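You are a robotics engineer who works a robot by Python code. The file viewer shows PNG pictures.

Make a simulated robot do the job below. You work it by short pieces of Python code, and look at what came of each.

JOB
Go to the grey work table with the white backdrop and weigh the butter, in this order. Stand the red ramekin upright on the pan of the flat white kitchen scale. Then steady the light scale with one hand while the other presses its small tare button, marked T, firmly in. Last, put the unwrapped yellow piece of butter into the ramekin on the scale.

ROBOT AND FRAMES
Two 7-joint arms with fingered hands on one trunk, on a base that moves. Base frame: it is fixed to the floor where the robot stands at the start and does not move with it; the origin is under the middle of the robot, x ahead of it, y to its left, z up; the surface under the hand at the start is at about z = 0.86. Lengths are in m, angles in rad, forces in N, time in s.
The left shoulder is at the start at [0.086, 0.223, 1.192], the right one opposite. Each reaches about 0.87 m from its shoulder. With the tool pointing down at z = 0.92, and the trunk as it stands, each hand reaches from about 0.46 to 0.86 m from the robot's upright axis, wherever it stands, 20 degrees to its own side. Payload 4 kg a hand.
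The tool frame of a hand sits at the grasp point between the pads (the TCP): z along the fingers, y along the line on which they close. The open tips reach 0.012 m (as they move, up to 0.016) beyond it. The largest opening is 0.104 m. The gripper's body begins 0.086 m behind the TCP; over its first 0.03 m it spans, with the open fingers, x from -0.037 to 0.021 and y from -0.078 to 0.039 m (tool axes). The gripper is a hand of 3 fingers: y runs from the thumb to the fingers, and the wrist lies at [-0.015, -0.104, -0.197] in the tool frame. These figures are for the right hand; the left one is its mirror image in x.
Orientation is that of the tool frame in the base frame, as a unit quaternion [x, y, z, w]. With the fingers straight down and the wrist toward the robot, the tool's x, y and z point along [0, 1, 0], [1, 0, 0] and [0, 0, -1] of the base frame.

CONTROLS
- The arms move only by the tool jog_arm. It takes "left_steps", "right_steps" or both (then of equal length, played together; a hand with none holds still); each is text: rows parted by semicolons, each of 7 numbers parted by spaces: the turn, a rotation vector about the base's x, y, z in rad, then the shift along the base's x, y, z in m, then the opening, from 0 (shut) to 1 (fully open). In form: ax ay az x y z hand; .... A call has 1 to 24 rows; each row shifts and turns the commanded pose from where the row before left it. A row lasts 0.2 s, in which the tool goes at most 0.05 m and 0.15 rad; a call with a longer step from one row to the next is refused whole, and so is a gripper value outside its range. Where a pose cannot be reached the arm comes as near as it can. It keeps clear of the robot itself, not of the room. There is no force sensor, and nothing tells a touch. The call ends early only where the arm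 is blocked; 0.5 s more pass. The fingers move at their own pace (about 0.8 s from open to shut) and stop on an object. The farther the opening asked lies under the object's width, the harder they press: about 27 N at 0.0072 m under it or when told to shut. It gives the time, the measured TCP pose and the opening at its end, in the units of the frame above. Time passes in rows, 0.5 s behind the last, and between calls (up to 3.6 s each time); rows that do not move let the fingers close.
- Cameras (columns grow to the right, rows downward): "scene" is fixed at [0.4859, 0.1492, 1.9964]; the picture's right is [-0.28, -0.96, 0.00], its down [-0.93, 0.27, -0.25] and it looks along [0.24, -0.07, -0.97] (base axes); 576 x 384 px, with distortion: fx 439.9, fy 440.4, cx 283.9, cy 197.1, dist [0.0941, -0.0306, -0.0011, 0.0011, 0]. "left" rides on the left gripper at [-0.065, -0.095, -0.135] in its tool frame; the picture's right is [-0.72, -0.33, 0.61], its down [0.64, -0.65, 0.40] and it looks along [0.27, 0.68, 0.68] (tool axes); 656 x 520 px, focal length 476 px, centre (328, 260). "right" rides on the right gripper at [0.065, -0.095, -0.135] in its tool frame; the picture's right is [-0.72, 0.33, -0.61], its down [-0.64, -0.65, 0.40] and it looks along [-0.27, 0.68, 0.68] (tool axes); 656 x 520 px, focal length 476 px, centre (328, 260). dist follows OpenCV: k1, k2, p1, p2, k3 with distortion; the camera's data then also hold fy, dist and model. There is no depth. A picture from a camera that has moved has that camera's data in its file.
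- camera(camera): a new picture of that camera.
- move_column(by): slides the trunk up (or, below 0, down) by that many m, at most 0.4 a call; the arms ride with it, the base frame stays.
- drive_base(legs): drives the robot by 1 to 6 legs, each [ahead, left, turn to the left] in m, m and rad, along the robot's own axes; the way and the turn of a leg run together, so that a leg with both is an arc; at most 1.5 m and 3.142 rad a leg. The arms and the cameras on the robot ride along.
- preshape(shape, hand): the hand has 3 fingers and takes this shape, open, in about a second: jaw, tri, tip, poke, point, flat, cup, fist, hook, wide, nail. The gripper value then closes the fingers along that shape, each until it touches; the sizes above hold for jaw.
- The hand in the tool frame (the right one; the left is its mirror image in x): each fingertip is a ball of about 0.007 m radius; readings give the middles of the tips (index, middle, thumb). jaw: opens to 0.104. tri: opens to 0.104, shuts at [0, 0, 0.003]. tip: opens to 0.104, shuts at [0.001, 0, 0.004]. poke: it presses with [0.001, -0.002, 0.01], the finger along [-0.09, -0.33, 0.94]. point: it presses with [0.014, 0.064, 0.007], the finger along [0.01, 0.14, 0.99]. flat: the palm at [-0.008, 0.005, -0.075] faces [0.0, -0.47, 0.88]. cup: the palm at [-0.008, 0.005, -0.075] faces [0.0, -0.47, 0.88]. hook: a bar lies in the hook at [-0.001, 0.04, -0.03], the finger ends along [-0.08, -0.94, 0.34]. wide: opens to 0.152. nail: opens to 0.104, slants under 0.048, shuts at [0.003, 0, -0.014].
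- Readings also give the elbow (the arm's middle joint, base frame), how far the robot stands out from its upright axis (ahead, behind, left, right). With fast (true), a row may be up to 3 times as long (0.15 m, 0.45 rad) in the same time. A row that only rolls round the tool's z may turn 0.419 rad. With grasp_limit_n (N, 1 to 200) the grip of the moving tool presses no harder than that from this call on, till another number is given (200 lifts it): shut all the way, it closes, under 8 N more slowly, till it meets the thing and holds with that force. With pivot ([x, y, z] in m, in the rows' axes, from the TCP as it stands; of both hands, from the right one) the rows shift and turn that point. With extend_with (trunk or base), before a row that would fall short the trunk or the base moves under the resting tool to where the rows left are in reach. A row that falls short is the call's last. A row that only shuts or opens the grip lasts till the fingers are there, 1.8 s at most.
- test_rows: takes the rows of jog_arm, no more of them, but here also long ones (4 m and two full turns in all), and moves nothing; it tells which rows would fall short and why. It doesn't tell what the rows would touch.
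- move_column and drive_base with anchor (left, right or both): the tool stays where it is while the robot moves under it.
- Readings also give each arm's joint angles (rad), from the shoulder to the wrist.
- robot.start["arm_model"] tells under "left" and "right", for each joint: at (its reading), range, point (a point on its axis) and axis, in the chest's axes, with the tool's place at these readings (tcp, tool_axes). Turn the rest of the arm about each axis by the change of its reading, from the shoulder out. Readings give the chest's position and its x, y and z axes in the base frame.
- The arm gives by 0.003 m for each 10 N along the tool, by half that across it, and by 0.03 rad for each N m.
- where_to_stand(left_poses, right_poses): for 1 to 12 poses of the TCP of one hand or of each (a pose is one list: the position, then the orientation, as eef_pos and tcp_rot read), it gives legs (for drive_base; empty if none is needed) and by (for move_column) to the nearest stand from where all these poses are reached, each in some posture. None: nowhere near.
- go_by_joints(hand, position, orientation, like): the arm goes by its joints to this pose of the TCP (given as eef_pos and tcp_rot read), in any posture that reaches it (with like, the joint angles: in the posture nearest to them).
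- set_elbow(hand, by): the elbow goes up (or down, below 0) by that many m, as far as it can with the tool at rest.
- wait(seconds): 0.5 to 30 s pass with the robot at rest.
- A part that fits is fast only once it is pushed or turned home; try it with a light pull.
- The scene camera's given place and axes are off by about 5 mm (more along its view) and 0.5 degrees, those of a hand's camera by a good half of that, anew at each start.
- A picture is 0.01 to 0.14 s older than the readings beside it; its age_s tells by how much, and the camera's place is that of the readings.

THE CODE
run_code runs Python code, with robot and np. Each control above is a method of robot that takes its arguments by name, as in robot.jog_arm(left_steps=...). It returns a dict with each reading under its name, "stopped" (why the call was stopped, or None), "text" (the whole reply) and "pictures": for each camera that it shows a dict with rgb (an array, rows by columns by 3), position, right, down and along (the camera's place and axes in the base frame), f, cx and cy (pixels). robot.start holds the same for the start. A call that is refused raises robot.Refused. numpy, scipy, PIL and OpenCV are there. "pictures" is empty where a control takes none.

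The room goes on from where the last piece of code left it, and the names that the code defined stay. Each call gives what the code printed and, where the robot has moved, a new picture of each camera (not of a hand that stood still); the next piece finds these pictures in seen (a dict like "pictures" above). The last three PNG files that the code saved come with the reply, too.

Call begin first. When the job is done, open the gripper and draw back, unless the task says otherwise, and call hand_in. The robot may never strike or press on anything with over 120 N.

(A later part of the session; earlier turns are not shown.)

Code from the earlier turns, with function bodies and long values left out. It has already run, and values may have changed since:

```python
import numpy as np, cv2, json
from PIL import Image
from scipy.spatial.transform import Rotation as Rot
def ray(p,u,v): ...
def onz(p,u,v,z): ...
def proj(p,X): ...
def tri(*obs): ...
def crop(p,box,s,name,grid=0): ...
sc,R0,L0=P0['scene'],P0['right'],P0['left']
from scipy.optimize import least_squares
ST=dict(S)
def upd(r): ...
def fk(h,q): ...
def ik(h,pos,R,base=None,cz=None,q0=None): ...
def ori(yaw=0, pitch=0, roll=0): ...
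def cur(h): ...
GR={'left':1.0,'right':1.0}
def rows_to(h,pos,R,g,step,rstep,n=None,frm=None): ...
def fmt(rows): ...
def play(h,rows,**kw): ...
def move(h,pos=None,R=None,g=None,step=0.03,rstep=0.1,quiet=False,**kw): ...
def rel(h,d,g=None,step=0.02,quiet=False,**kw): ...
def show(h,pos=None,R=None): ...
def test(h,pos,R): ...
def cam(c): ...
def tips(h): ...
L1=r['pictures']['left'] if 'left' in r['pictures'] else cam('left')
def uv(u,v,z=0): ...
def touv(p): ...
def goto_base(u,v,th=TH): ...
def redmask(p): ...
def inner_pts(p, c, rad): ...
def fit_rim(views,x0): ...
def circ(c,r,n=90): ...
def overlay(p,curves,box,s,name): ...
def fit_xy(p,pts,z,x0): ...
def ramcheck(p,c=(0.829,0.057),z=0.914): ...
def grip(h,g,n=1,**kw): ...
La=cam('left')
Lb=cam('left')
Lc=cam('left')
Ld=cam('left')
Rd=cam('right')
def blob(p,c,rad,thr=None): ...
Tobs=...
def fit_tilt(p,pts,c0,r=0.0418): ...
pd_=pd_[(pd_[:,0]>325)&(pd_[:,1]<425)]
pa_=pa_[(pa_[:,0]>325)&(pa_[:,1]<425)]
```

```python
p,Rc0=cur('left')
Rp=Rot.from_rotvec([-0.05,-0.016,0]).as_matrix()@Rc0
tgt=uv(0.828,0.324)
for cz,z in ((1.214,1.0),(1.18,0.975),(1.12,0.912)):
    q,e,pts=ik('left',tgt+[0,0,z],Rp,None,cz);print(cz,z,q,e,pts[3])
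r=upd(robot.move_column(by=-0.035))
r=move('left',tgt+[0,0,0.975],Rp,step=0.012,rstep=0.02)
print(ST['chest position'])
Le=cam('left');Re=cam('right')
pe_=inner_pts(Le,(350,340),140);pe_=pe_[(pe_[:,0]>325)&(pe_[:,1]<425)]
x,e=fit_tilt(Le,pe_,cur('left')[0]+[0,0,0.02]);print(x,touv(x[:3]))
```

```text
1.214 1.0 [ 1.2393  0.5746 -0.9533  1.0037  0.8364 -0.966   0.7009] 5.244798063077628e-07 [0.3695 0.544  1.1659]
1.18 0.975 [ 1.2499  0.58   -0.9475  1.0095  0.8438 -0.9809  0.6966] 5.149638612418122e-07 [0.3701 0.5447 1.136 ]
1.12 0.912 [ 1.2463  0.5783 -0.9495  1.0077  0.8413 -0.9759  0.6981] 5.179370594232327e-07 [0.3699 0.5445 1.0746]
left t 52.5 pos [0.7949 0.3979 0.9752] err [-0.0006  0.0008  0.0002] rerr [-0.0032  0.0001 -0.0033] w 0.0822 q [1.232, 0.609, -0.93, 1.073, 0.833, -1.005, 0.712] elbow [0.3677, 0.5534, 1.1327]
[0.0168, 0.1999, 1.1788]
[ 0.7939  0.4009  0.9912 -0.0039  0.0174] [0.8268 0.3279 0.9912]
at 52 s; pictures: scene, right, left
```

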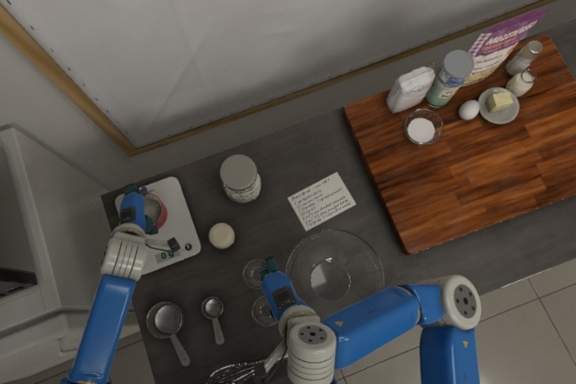

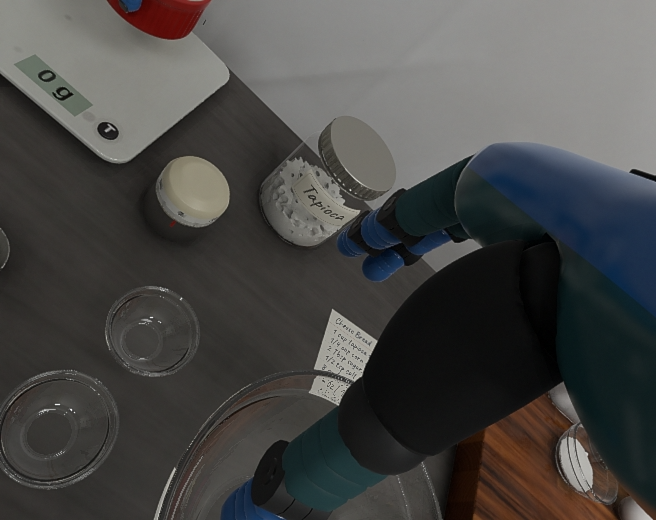

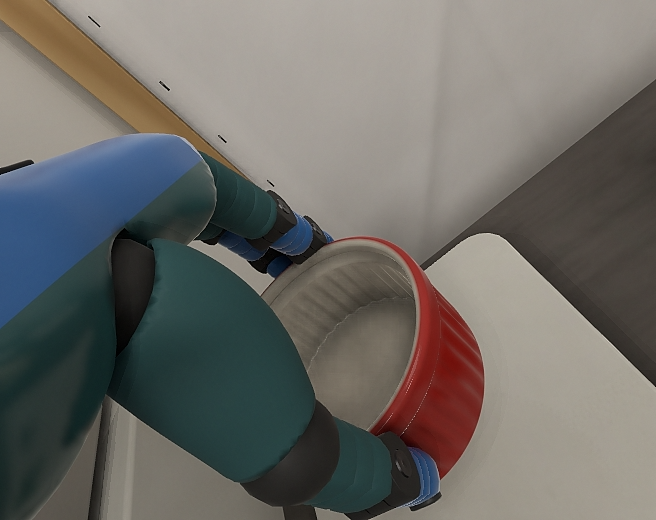

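```python
DC=[uv(0.7475,0.357,0.885),uv(0.7465,0.297,0.885),uv(0.7225,0.297,0.885),uv(0.7237,0.356,0.885)]
def disp(p,m=0.012,W=300):
    c=[uv(0.747+m,0.357+m,0.885),uv(0.747+m,0.297-m-0.03,0.885),uv(0.723-m,0.297-m-0.03,0.885),uv(0.723-m,0.357+m,0.885)]
    H=int(W*(0.024+2*m)/(0.09+2*m))
    M=cv2.getPerspectiveTransform(proj(p,c).astype(np.float32),np.array([[0,0],[W,0],[W,H],[0,H]],np.float32))
    return cv2.warpPerspective(p['rgb'],M,(W,H),flags=cv2.INTER_CUBIC)
ims=[]
r=upd(robot.move_column(by=-0.04));show('left');ims.append(disp(cam('right')))
r=upd(robot.move_column(by=-0.015));show('left');ims.append(disp(cam('right')))
r=rel('left',[0,0,-0.003]);ims.append(disp(cam('right')))
r=rel('left',[0,0,-0.003]);ims.append(disp(cam('right')))
Image.fromarray(np.hstack(ims)).save('a.png')
```

```text
left t 53.6 pos [0.7947 0.3985 0.9362] err None rerr None w 0.0822 q [1.243, 0.616, -0.946, 1.075, 0.845, -1.0, 0.719] elbow [0.3698, 0.5549, 1.0949]
left t 54.6 pos [0.7959 0.3978 0.921 ] err None rerr None w 0.0808 q [1.237, 0.614, -0.946, 1.077, 0.841, -0.998, 0.721] elbow [0.3703, 0.5557, 1.0809]
left t 55.2 pos [0.796  0.3976 0.9171] err None rerr None w 0.0808 q [1.236, 0.611, -0.946, 1.072, 0.84, -0.993, 0.721] elbow [0.3694, 0.5529, 1.0799]
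left t 55.8 pos [0.7959 0.3988 0.9144] err None rerr None w 0.0807 q [1.232, 0.607, -0.948, 1.065, 0.838, -0.986, 0.717] elbow [0.3715, 0.5538, 1.0765]
at 56 s; pictures: scene, right, left, a.png
```

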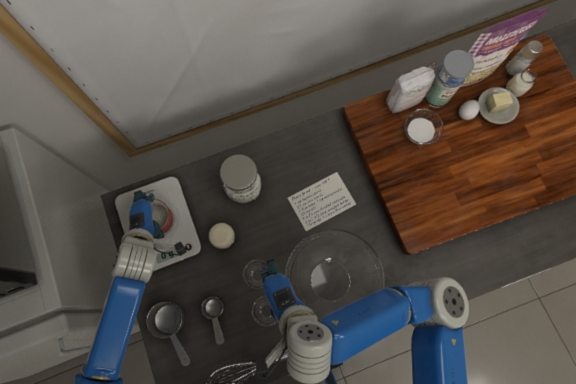

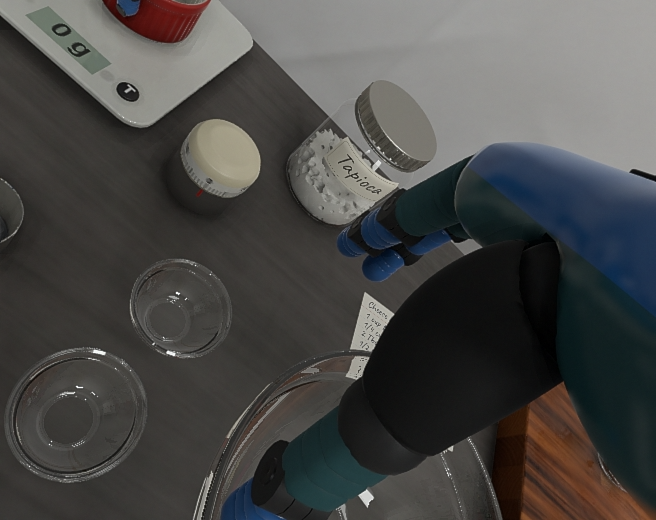

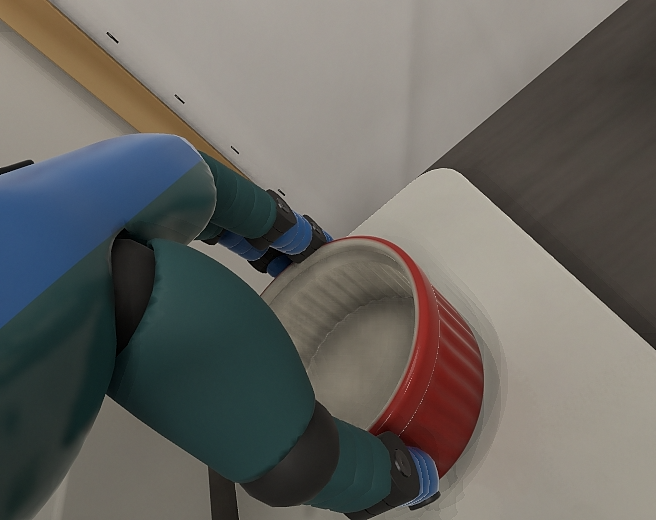

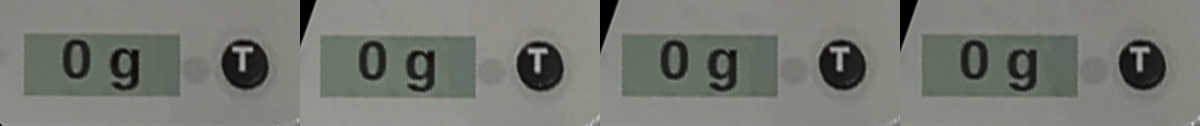

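```python
ims=[];ls=[]
for i in range(2):
    r=rel('left',[0,0,-0.002]);ims.append(disp(cam('right')));ls.append(cam('left')['rgb'][200:520,230:530])
Image.fromarray(np.vstack([np.hstack(ims),np.hstack(ls)])).resize((1200,892)).save('a.png')
```

```text
left t 56.2 pos [0.7957 0.3976 0.9144] err None rerr None w 0.0807 q [1.229, 0.609, -0.948, 1.068, 0.834, -0.986, 0.721] elbow [0.3686, 0.5517, 1.0769]
left t 56.6 pos [0.7947 0.3989 0.9127] err None rerr None w 0.0808 q [1.229, 0.606, -0.948, 1.063, 0.834, -0.983, 0.719] elbow [0.3702, 0.5507, 1.0758]
at 57 s; pictures: scene, a.png
```

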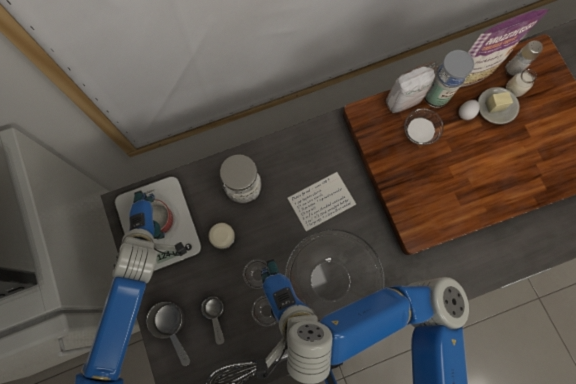

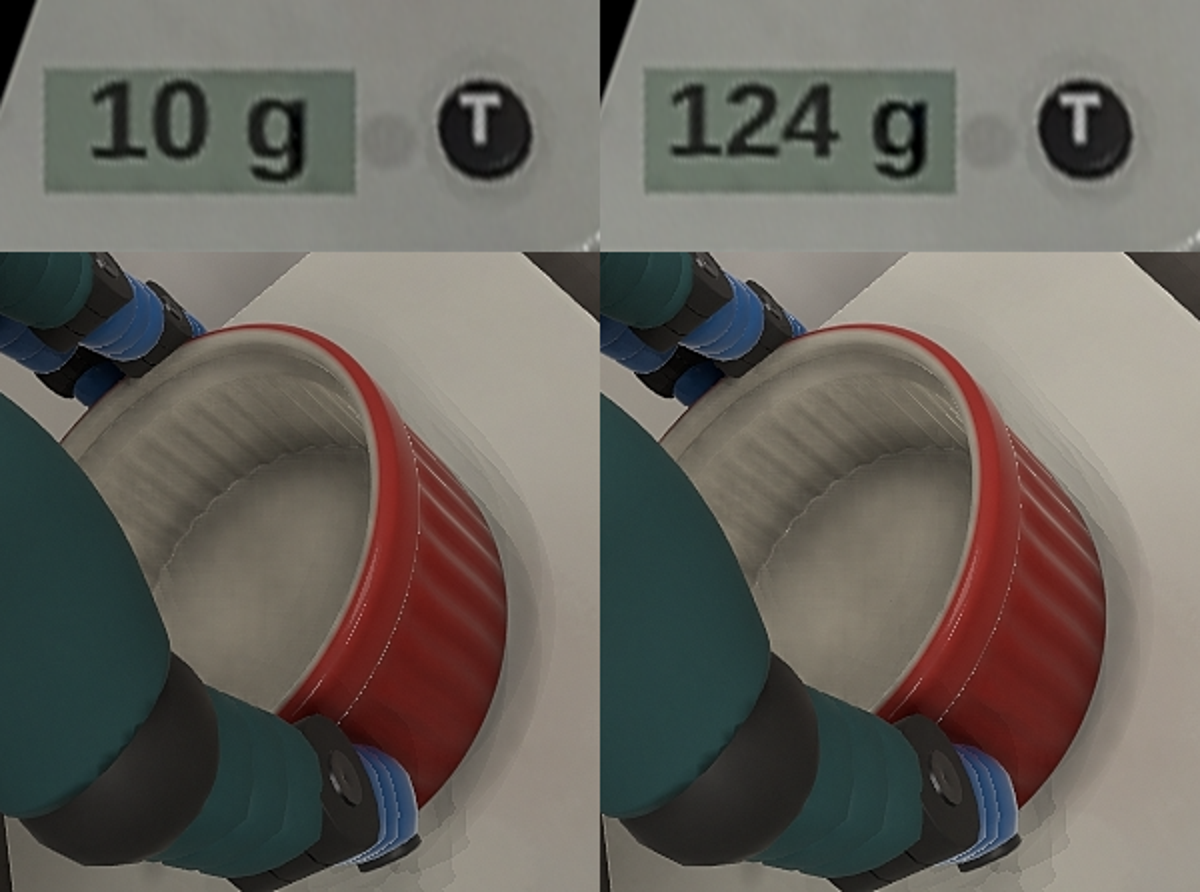

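```python
ims=[]
r=grip('left',0.62);ims.append(disp(cam('right')))
r=grip('left',0.82,n=2);ims.append(disp(cam('right')))
r=upd(robot.move_column(by=0.07));show('left')
r=rel('left',[-0.06,0,0.04],step=0.015)
r=upd(robot.wait(seconds=1.0))
Lf=cam('left');Rf=cam('right');ims.append(disp(Rf))
Image.fromarray(np.hstack(ims)).save('a.png')
print(ramcheck(Lf,(0.794,0.401),0.934))
```

```text
left t 59.2 pos [0.7947 0.3987 0.9124] err None rerr None w 0.0956 q [1.223, 0.606, -0.948, 1.066, 0.824, -0.974, 0.724] elbow [0.371, 0.5541, 1.0756]
tips [[-0.0061, 0.0534, 0.0051], [0.0105, 0.051, 0.0046], [-0.0002, -0.0535, 0.0031]]
left t 61.2 pos [0.7959 0.3977 0.9092] err None rerr None w 0.1238 q [1.223, 0.606, -0.948, 1.065, 0.829, -0.979, 0.723] elbow [0.371, 0.5541, 1.0756]
tips [[-0.0065, 0.0687, -0.0028], [0.0111, 0.0694, -0.0022], [0.0004, -0.0697, -0.0047]]
left t 62.6 pos [0.7959 0.3981 0.9797] err None rerr None w 0.1238 q [1.23, 0.606, -0.949, 1.065, 0.834, -0.984, 0.719] elbow [0.37, 0.5568, 1.1405]
left t 64.1 pos [0.7361 0.3986 1.0194] err None rerr None w 0.1238 q [1.176, 0.777, -0.901, 1.44, 0.817, -1.159, 0.86] elbow [0.3406, 0.6049, 1.1518]
(array([0.7887, 0.401 , 0.0415]), np.int64(71))
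at 65 s; pictures: scene, right, left, a.png
```

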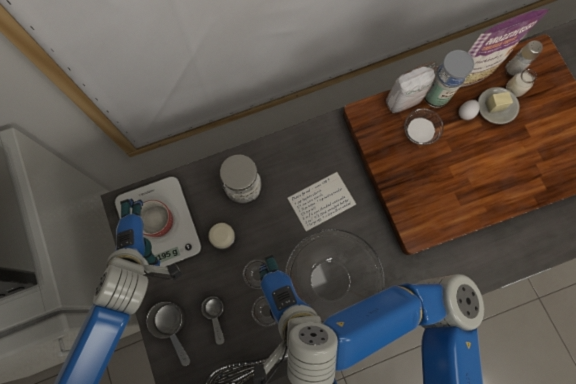

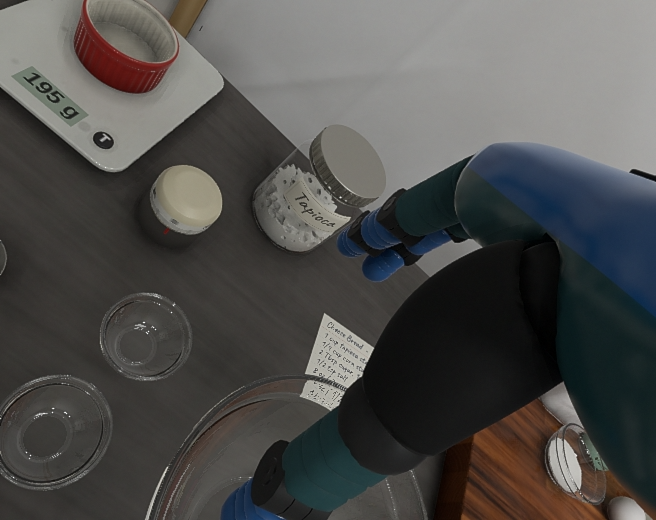

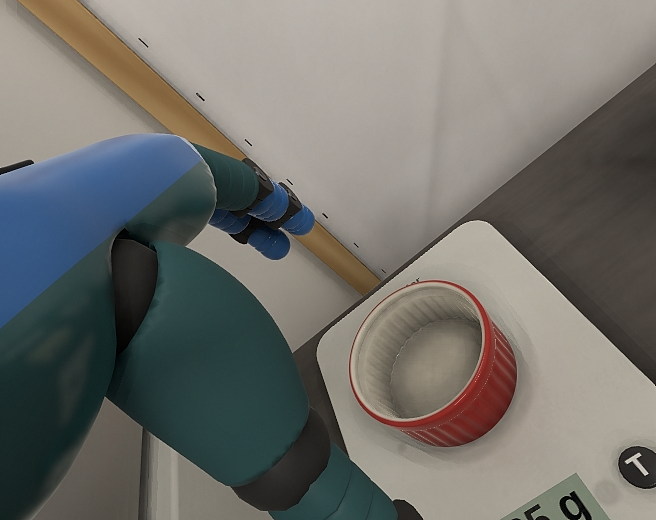

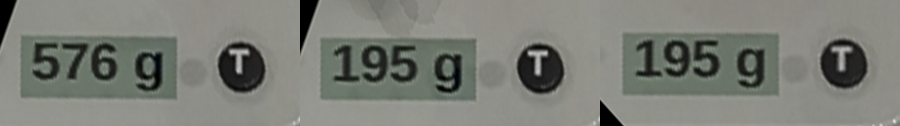

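```python
bp=[(Rd,np.array([(137,510),(160,455),(198,412),(255,386),(320,383)])),(sc,np.array([(285,279),(384,279),(335,229),(335,329)])),(R0,np.array([(0,98),(100,130),(190,220),(209,300),(170,400),(80,468)]))]
print('bowl',fit_rim(bp,[0.52,0.02,0.96,0.12]))
print('cup',tri((sc,165,320),(L1,411,392)),'cup2',tri((sc,212,307),(L1,566,424)))
def align(R,d_tool,d_world):
    a=R@np.array(d_tool)/np.linalg.norm(d_tool);b=np.array(d_world)/np.linalg.norm(d_world)
    ax=np.cross(a,b);return Rot.from_rotvec(ax/np.linalg.norm(ax)*np.arccos(a@b)).as_matrix()@R
BT=np.array([0.704,0.340,0.888])
for yaw in (20,30,40):
    Rr_=align(ori(yaw),[-0.09,-0.33,0.94],[0,0,-1])
    pos=BT-Rr_@np.array([0.001,-0.002,0.01])
    q,e,pts=ik('right',pos,Rr_);print('R',yaw,q,round(e,4),'elbow',pts[3],'wrist',pts[5],'cam',pos+Rr_@np.array([0.065,-0.095,-0.135]))
LT=uv(0.728,0.388,0.896)
for yaw in (-10,-25,-40):
  for pitch in (0,10):
    Rl_=ori(yaw,pitch)
    q,e,pts=ik('left',LT,Rl_);print('L',yaw,pitch,q,round(e,4),'elbow',pts[3],'wrist',pts[5],'cam',LT+Rl_@np.array([-0.065,-0.095,-0.135]))
print(LT)
```

```text
bowl (array([0.5262, 0.0237, 0.964 , 0.1155]), np.float64(0.003112737983517025))
cup (array([0.5462, 0.4206, 0.9198]), array([0.0038, 0.0038])) cup2 (array([0.5415, 0.3103, 0.9126]), array([0.0019, 0.0019]))
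R 20 [ 1.0063  0.3588 -1.0061  1.3354  0.2805 -0.9082  1.0635] 0.0 elbow [ 0.399  -0.0253  1.0501] wrist [0.5605 0.2524 1.0475] cam [0.5578 0.3422 0.9993]
R 30 [ 0.9866  0.3889 -0.9615  1.3142  0.4581 -0.7628  0.7963] 0.0 elbow [ 0.3973 -0.0369  1.0485] wrist [0.5779 0.2289 1.0475] cam [0.5596 0.3168 0.9993]
R 40 [ 0.9848  0.4033 -0.9237  1.2559  0.7337 -0.6533  0.4407] 0.0 elbow [ 0.3978 -0.0418  1.0503] wrist [0.599  0.2087 1.0474] cam [0.5659 0.2921 0.9993]
L -10 0 [ 0.9904  0.8393 -0.957   1.3863  0.9842 -0.9615  0.4864] 0.0 elbow [0.305  0.6327 1.1088] wrist [0.5899 0.4848 1.0933] cam [0.5853 0.4043 1.031 ]
L -10 10 [ 0.9156  0.909  -0.9729  1.5181  0.8015 -0.7933  0.6514] 0.0 elbow [0.2821 0.6531 1.1017] wrist [0.5577 0.4905 1.0721] cam [0.5637 0.4082 1.0125]
L -25 0 [ 0.9609  0.8161 -0.8713  1.3013  1.1948 -0.9365  0.0426] 0.0 elbow [0.3038 0.6297 1.1   ] wrist [0.6019 0.5096 1.0933] cam [0.5766 0.4331 1.031 ]
L -25 10 [ 0.89    0.901  -0.9016  1.4193  1.1628 -0.7079  0.1067] 0.0 elbow [0.2792 0.6533 1.0963] wrist [0.5723 0.5234 1.0722] cam [0.5567 0.4424 1.0125]
L -40 0 [ 0.9353  0.7405 -0.7299  1.171   1.3508 -1.0346 -0.4106] 0.0 elbow [0.3096 0.6142 1.0854] wrist [0.6199 0.5305 1.0933] cam [0.5756 0.4631 1.031 ]
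L -40 10 [ 0.8148  0.7709 -0.6424  1.2612  1.3994 -0.8908 -0.4825] 0.0 elbow [0.2833 0.63   1.063 ] wrist [0.5948 0.5515 1.0722] cam [0.5588 0.4773 1.0125]
[0.6902 0.4519 0.896 ]
at 65 s; pictures: none, as the robot has not moved
```

```python
r=upd(robot.move_column(by=0.03))
r=upd(robot.preshape(shape='jaw',hand='left'));GR['left']=1.0
Rl_=ori(-20,5)
r=move('left',[LT[0],LT[1],1.02],Rl_,g=0.0,step=0.015,rstep=0.06)
print(ST['left_fingertips'])
r=upd(robot.preshape(shape='poke',hand='right'));GR['right']=1.0;print(ST['right_fingertips'],ST['right_grip_width'])
Rr_=align(ori(30),[-0.09,-0.33,0.94],[0,0,-1]);Rr_=Rot.from_rotvec(0.7*Rot.from_matrix(Rr_@ori(30).T).as_rotvec()).as_matrix()@ori(30)
r=move('right',[0.64,0.27,1.03],Rr_,step=0.02,rstep=0.06)
print(ST['right_fingertips'])
Rg1=cam('right');Lg1=cam('left')
```

```text
left t 69.8 pos [0.6897 0.4518 1.0195] err [-0.0005 -0.0001 -0.0005] rerr [ 0.0039 -0.0068  0.0051] w 0.0256 q [1.049, 0.976, -0.874, 1.525, 1.169, -0.974, 0.297] elbow [0.2982, 0.6596, 1.1752]
[[-0.006, 0.0134, 0.0045], [0.011, 0.0197, 0.0034], [0.0005, -0.0234, 0.0024]]
[[0.002, 0.0014, 0.0023], [-0.0091, -0.0044, -0.0423], [0.0143, 0.0011, -0.0357]] 0.0002
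right t 74.9 pos [0.639  0.269  1.0296] err [-0.001  -0.001  -0.0004] rerr [ 0.0039 -0.002  -0.0017] w 0.0002 q [1.011, 0.665, -0.853, 1.813, 0.668, -1.154, 0.822] elbow [0.4022, -0.1198, 1.1184]
[[0.002, 0.0014, 0.0023], [-0.0093, -0.004, -0.0464], [0.0055, -0.0025, -0.0415]]
at 75 s; pictures: scene, right, left
```

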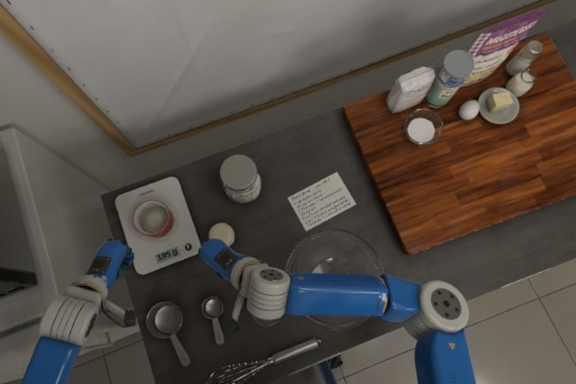

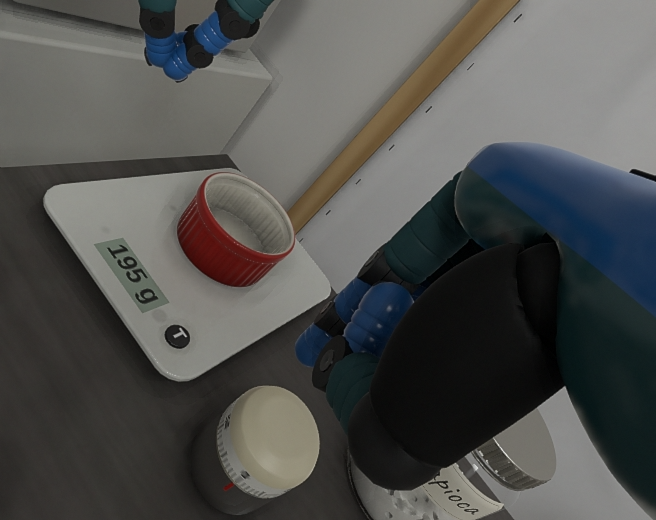

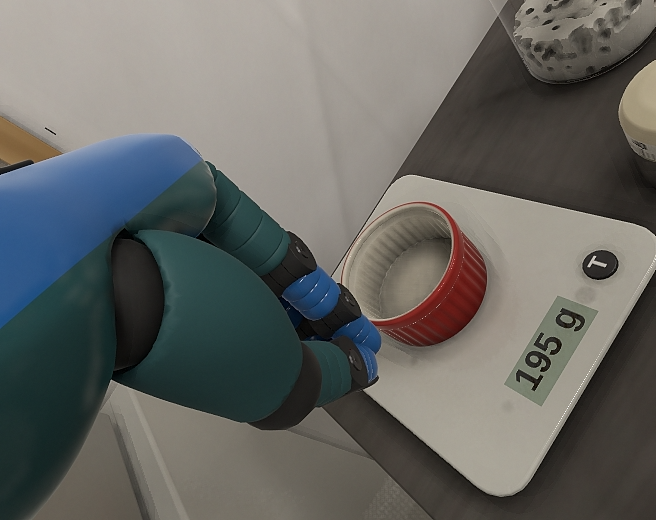

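```python
Tobs['Rg']=(Rg1,)+blob(Rg1,(177,336),19)[:2];Tobs['Lg']=(Lg1,)+blob(Lg1,(600,265),25)[:2];Tobs['Rf']=(Rf,)+blob(Rf,(103,139),15)[:2]
for ks in (['Rg','Lg'],['Rd','Rf','Rg'],['L0','L1','Ld','Lg']): print(ks,tri(*[Tobs[k] for k in ks]))
for k in Tobs: print(k,onz(*Tobs[k],0.888))
print('plate edges',[touv(onz(Lg1,u,v,0.886)) for u,v in [(400,422),(450,466),(560,432),(620,330)]],[touv(onz(Rg1,u,v,0.886)) for u,v in [(100,181),(150,176),(80,259),(130,334)]])
r=move('left',[LT[0],LT[1],0.95],Rl_,step=0.015)
r=move('left',[LT[0],LT[1],0.915],Rl_,step=0.008)
print(ST['left_fingertips'],[touv(t) for t in tips('left')])
```

```text
['Rg', 'Lg'] (array([0.7013, 0.3424, 0.8877]), array([0.002, 0.002]))
['Rd', 'Rf', 'Rg'] (array([0.7202, 0.3486, 0.8668]), array([0.0007, 0.0011, 0.0004]))
['L0', 'L1', 'Ld', 'Lg'] (array([0.7053, 0.3404, 0.8817]), array([0.001 , 0.0038, 0.0021, 0.0029]))
L0 [0.7014 0.3379 0.888 ]
L1 [0.7052 0.3365 0.888 ]
Ld [0.7023 0.3411 0.888 ]
Rd [0.7042 0.3423 0.888 ]
sc [0.7007 0.3382 0.888 ]
Rg [0.7034 0.342  0.888 ]
Lg [0.6989 0.3435 0.888 ]
Rf [0.7046 0.3404 0.888 ]
plate edges [array([0.7854, 0.4159, 0.886 ]), array([0.7427, 0.417 , 0.886 ]), array([0.7028, 0.3688, 0.886 ]), array([0.7025, 0.3091, 0.886 ])] [array([0.7591, 0.413 , 0.886 ]), array([0.8063, 0.4129, 0.886 ]), array([0.7068, 0.3524, 0.886 ]), array([0.7051, 0.2925, 0.886 ])]
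left t 77.0 pos [0.6886 0.451  0.9503] err [-0.0016 -0.0009  0.0003] rerr [-0.0037  0.0046 -0.0054] w 0.0 q [0.972, 0.927, -0.927, 1.468, 1.124, -0.86, 0.276] elbow [0.2945, 0.6547, 1.146]
left t 78.3 pos [0.6914 0.4538 0.9162] err [0.0012 0.0019 0.0012] rerr [0.0031 0.0049 0.0049] w 0.0 q [0.932, 0.892, -0.944, 1.426, 1.075, -0.81, 0.274] elbow [0.2923, 0.6461, 1.1306]
[[-0.0046, 0.0034, 0.0034], [0.0097, 0.003, 0.0031], [0.0014, -0.005, 0.0018]] [array([0.7308, 0.3841, 0.9131]), array([0.7364, 0.3973, 0.9134]), array([0.7256, 0.3931, 0.914 ])]
at 78 s; pictures: scene, left
```

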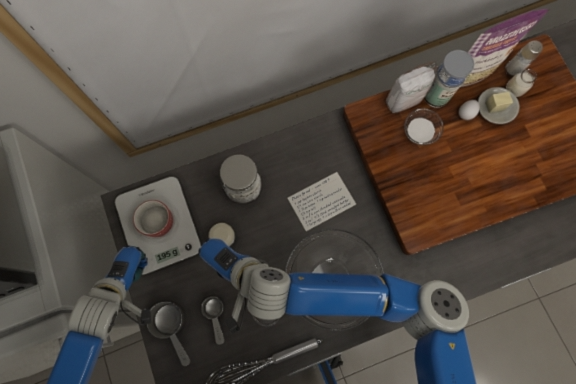

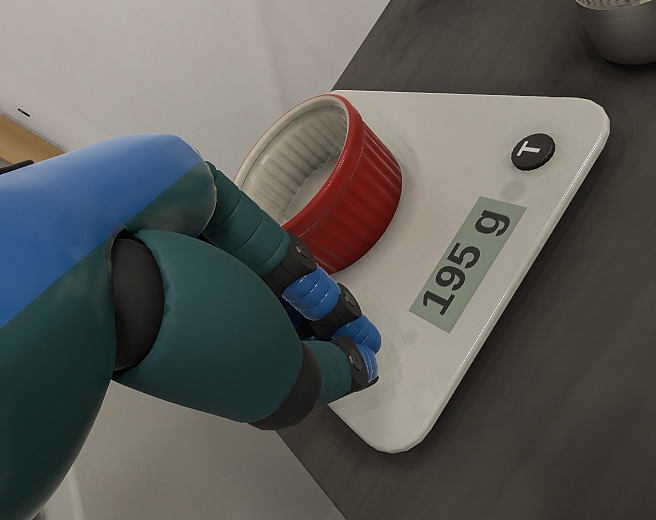

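```python
ims=[]
r=rel('left',[0,-0.003,-0.013],step=0.005);ims.append(disp(cam('left')))
for i in range(4):
    r=rel('left',[0,0,-0.002]);r=upd(robot.wait(seconds=0.5));print(tips('left')[:,2]);ims.append(disp(cam('left')))
Image.fromarray(np.hstack(ims)).save('a.png')
crop(cam('right'),(20,100,260,400),4,'b.png')
```

```text
left t 79.3 pos [0.6905 0.4491 0.9036] err None rerr None w 0.0 q [0.918, 0.873, -0.951, 1.412, 1.056, -0.792, 0.279] elbow [0.2934, 0.6421, 1.125]
left t 79.9 pos [0.6912 0.4496 0.8999] err None rerr None w 0.0 q [0.918, 0.869, -0.951, 1.408, 1.054, -0.791, 0.278] elbow [0.2913, 0.6411, 1.1239]
[0.8971 0.8974 0.898 ]
left t 81.0 pos [0.6911 0.4499 0.8987] err None rerr None w 0.0 q [0.915, 0.866, -0.953, 1.405, 1.051, -0.785, 0.278] elbow [0.2915, 0.644, 1.1233]
[0.8959 0.8962 0.8968]
left t 82.1 pos [0.6899 0.4506 0.8976] err None rerr None w 0.0 q [0.913, 0.866, -0.953, 1.403, 1.049, -0.782, 0.278] elbow [0.2921, 0.6423, 1.1238]
[0.8945 0.8948 0.8954]
left t 83.2 pos [0.6915 0.4496 0.8942] err None rerr None w 0.0 q [0.909, 0.862, -0.955, 1.4, 1.045, -0.778, 0.276] elbow [0.289, 0.6438, 1.1199]
[0.8912 0.8915 0.8921]
at 84 s; pictures: scene, left, a.png, b.png
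```

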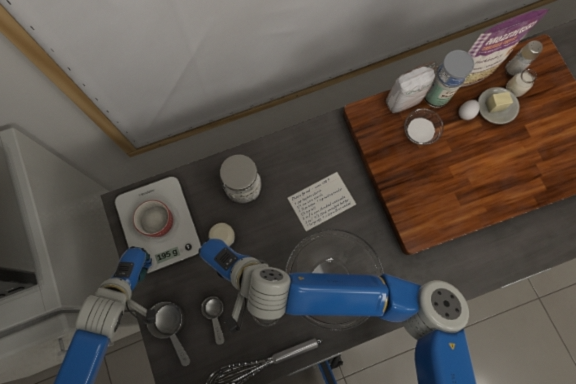

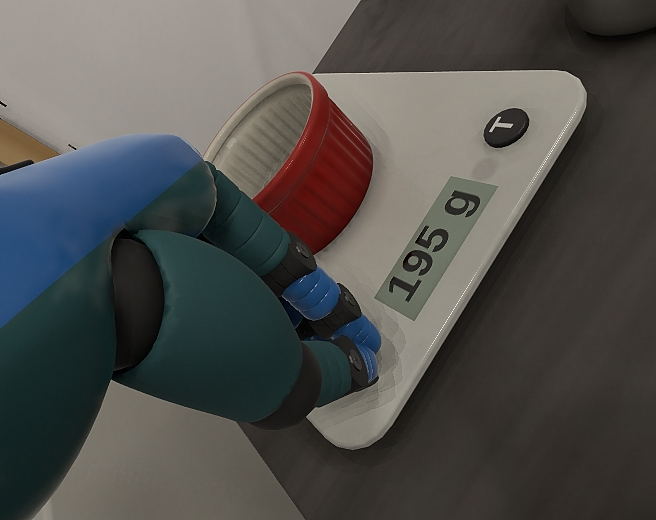

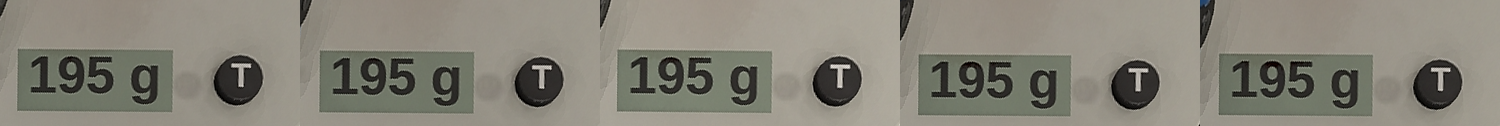

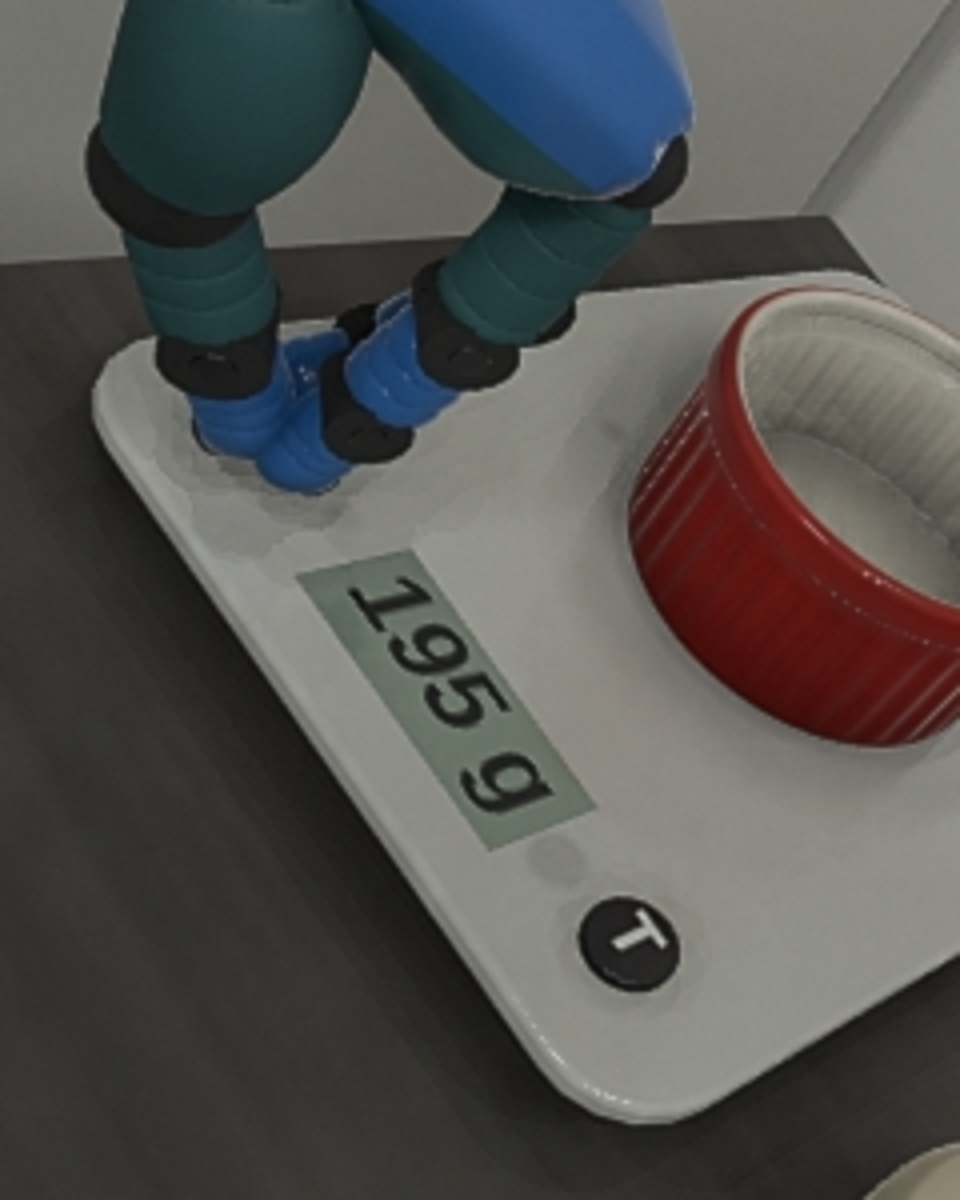

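```python
def Tpix(p,rad=34):
    c=proj(p,BT)[0];return np.array(blob(p,c,rad)[:2])
ims=[];Lp=cam('left');print(Tpix(Lp));Rp0=cam('right');Lp0=Lp
for i in range(3):
    r=rel('left',[0,0,-0.0015],quiet=True);r=upd(robot.wait(seconds=0.5));Lp=cam('left')
    print(cur('left')[0],tips('left')[:,2],ST['left_fingertips'],Tpix(Lp));ims.append(disp(Lp))
Image.fromarray(np.hstack(ims)).save('a.png')
Rp1=cam('right')
crop(Rp1,(20,100,260,400),4,'b.png')
print(Tpix(Rp0,20),Tpix(Rp1,20))
```

```text
[505.7907 127.6562]
[0.6914 0.4498 0.8942] [0.8911 0.8914 0.892 ] [[-0.0046, 0.0034, 0.0034], [0.0097, 0.003, 0.0031], [0.0014, -0.005, 0.0018]] [505.7954 125.402 ]
[0.6902 0.4488 0.8908] [0.8877 0.888  0.8886] [[-0.0046, 0.0034, 0.0034], [0.0097, 0.003, 0.0031], [0.0014, -0.005, 0.0018]] [503.3668 122.6949]
[0.6903 0.4494 0.8894] [0.8863 0.8866 0.8872] [[-0.0046, 0.0034, 0.0034], [0.0097, 0.003, 0.0031], [0.0014, -0.005, 0.0018]] [500.9801 120.0888]
[176.6379 335.7167] [176.7241 335.6525]
at 87 s; pictures: scene, left, a.png, b.png
```

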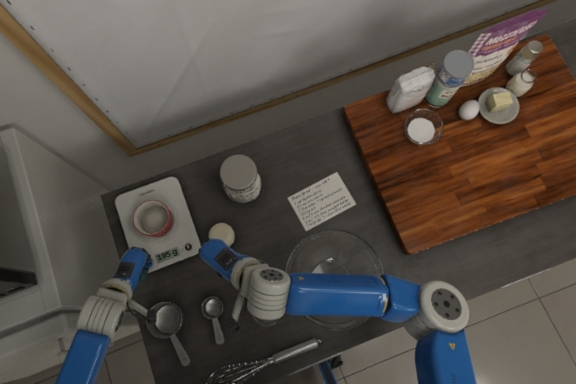

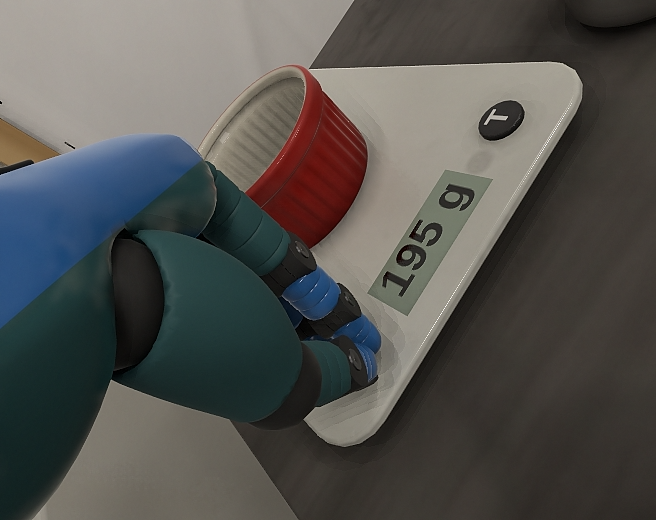

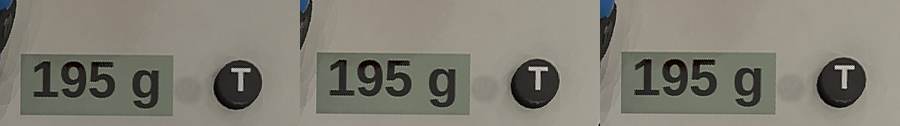

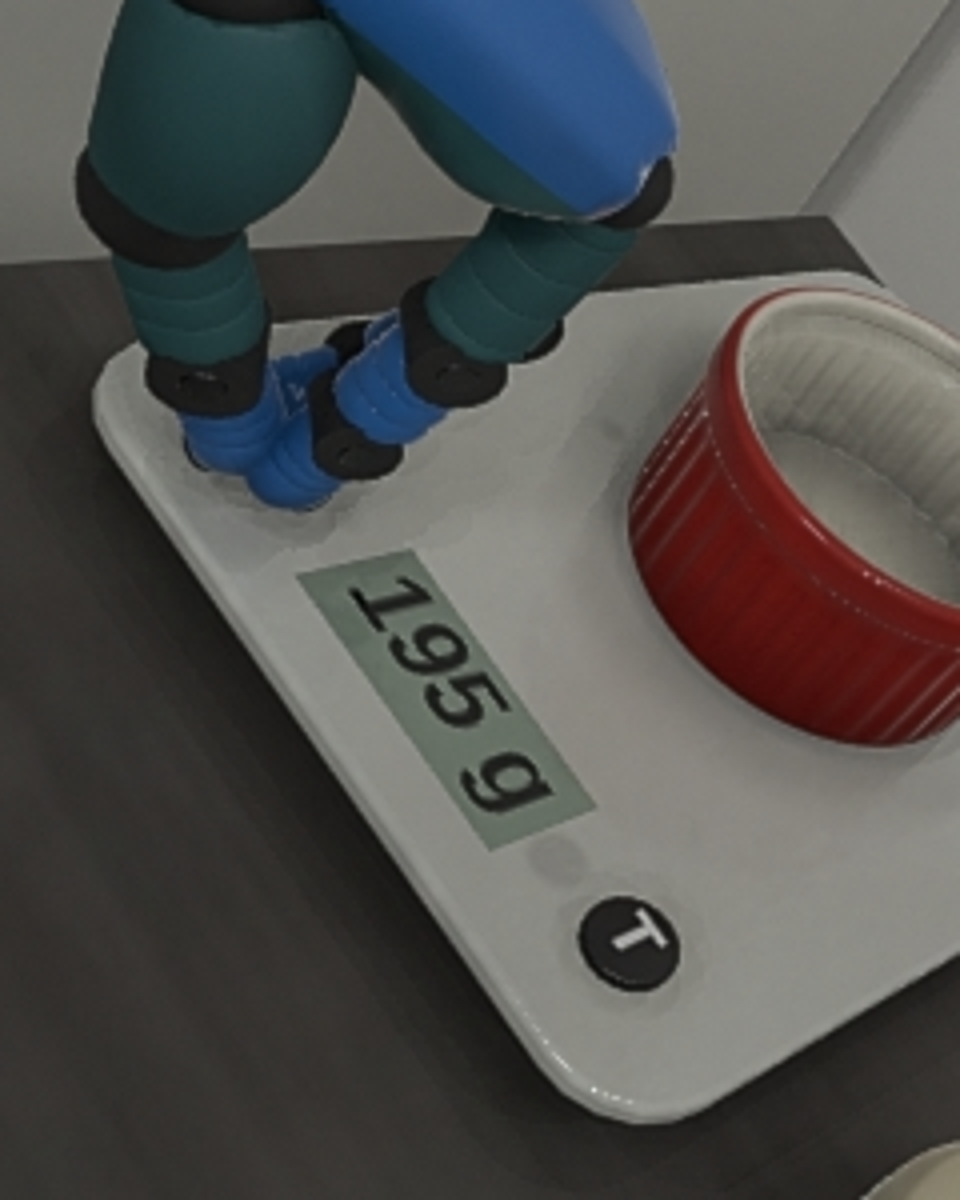

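```python
ims=[]
for i in range(2):
    r=rel('left',[0,0,-0.0015],quiet=True);r=upd(robot.wait(seconds=0.5));Lp=cam('left')
    print(cur('left')[0],tips('left')[:,2],ST['left_fingertips'],Tpix(Lp));ims.append(disp(Lp))
Image.fromarray(np.hstack(ims)).save('a.png')
Rp2=cam('right')
Image.fromarray(np.hstack([Rp1['rgb'][160:260,30:150],Rp2['rgb'][160:260,30:150]])).resize((1680,700),Image.BICUBIC).save('b.png')
print(Tpix(Rp2,20))
```

```text
[0.6901 0.4493 0.8893] [0.8862 0.8865 0.8871] [[-0.0046, 0.0034, 0.0034], [0.0097, 0.003, 0.0031], [0.0014, -0.005, 0.0018]] [500.3516 120.0232]
[0.6899 0.4498 0.8901] [0.8859 0.8873 0.8879] [[-0.0053, 0.0038, 0.0045], [0.0097, 0.003, 0.0031], [0.0014, -0.005, 0.0018]] [499.9853 119.7048]
[176.9704 335.6686]
at 89 s; pictures: scene, a.png, b.png
```

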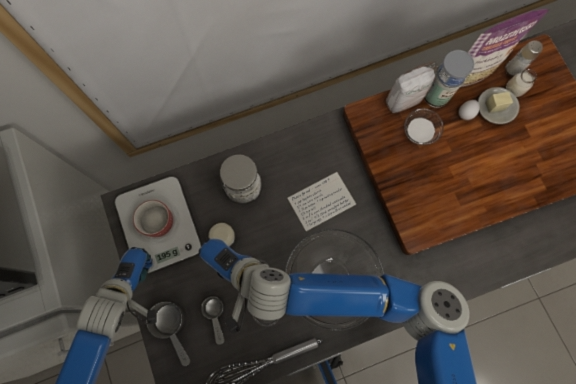

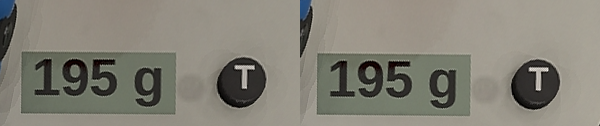

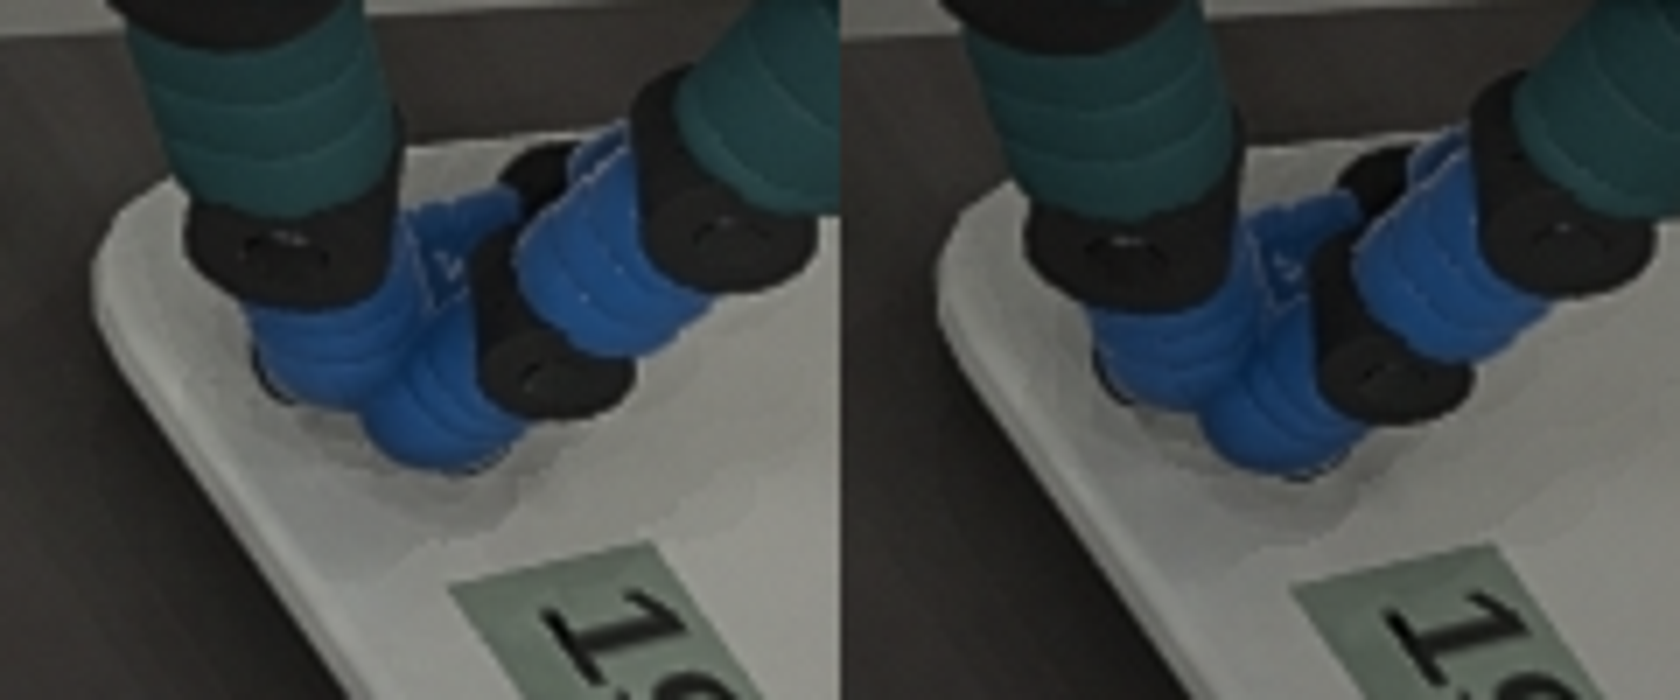

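```python
BT=np.array([0.705,0.342,0.883])
PK=np.array([0.001,-0.002,0.01])
def pk(): 
    p,R=cur('right');return p+R@PK
r=move('right',BT+[0,0,0.11]-Rr_@PK,Rr_,step=0.015)
r=move('right',BT+[0,0,0.03]-Rr_@PK,Rr_,step=0.012)
r=upd(robot.wait(seconds=0.5));show('left');print(pk(),tips('right'),ST['chest position'])
Rh=cam('right');Lh=cam('left')
```

```text
right t 91.1 pos [0.7045 0.3414 1.0025] err [-0.001   0.001  -0.0006] rerr [-0.0005  0.0025  0.0011] w 0.0002 q [1.134, 0.41, -0.908, 1.36, 0.654, -0.998, 0.714] elbow [0.4236, -0.0286, 1.1254]
right t 92.9 pos [0.7062 0.3395 0.9236] err [ 0.0007 -0.0009  0.0005] rerr [-0.0032 -0.0025 -0.0023] w 0.0002 q [1.038, 0.36, -0.969, 1.265, 0.548, -0.855, 0.733] elbow [0.4071, -0.0226, 1.0934]
left t 93.4 pos [0.6898 0.4499 0.8901] err None rerr None w 0.0 q [0.901, 0.853, -0.956, 1.388, 1.038, -0.766, 0.272] elbow [0.2928, 0.6392, 1.1206]
[0.7058 0.341  0.9134] [[0.7069 0.3422 0.9217]
 [0.6996 0.3217 0.967 ]
 [0.6942 0.336  0.9635]] [0.0154, 0.1996, 1.224]
at 93 s; pictures: scene, right
```

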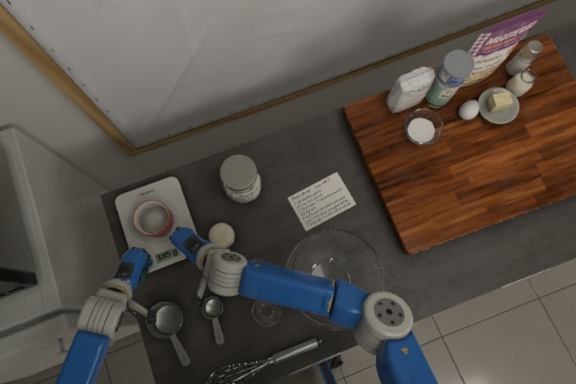

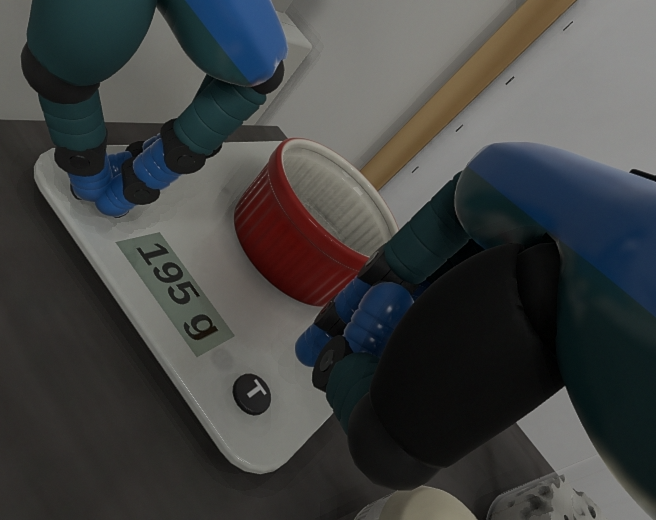

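```python
r=rel('right',[0,0,-0.02],step=0.005)
r=upd(robot.wait(seconds=0.5));print(pk(),tips('right')[0])
Rh=cam('right');Lh=cam('left')
tR=Tpix(Rh,30);tL=Tpix(Lh);print(tR,tL,tri((Rh,*tR),(Lh,*tL)))
overlay(Rh,[tips('right')[0:1],pk()[None]],(230,290,380,420),7,'a.png')
overlay(Lh,[tips('right')[0:1],pk()[None]],(420,30,570,160),7,'b.png')
```

```text
right t 94.7 pos [0.7062 0.3394 0.9037] err None rerr None w 0.0002 q [1.014, 0.344, -0.977, 1.234, 0.524, -0.819, 0.733] elbow [0.4049, -0.0218, 1.083]
[0.7059 0.3419 0.894 ] [0.707  0.3431 0.9023]
[277.9309 373.0746] [500.0468 119.7409] (array([0.7015, 0.3428, 0.8847]), array([0.0019, 0.0019]))
at 95 s; pictures: scene, right, a.png, b.png
```

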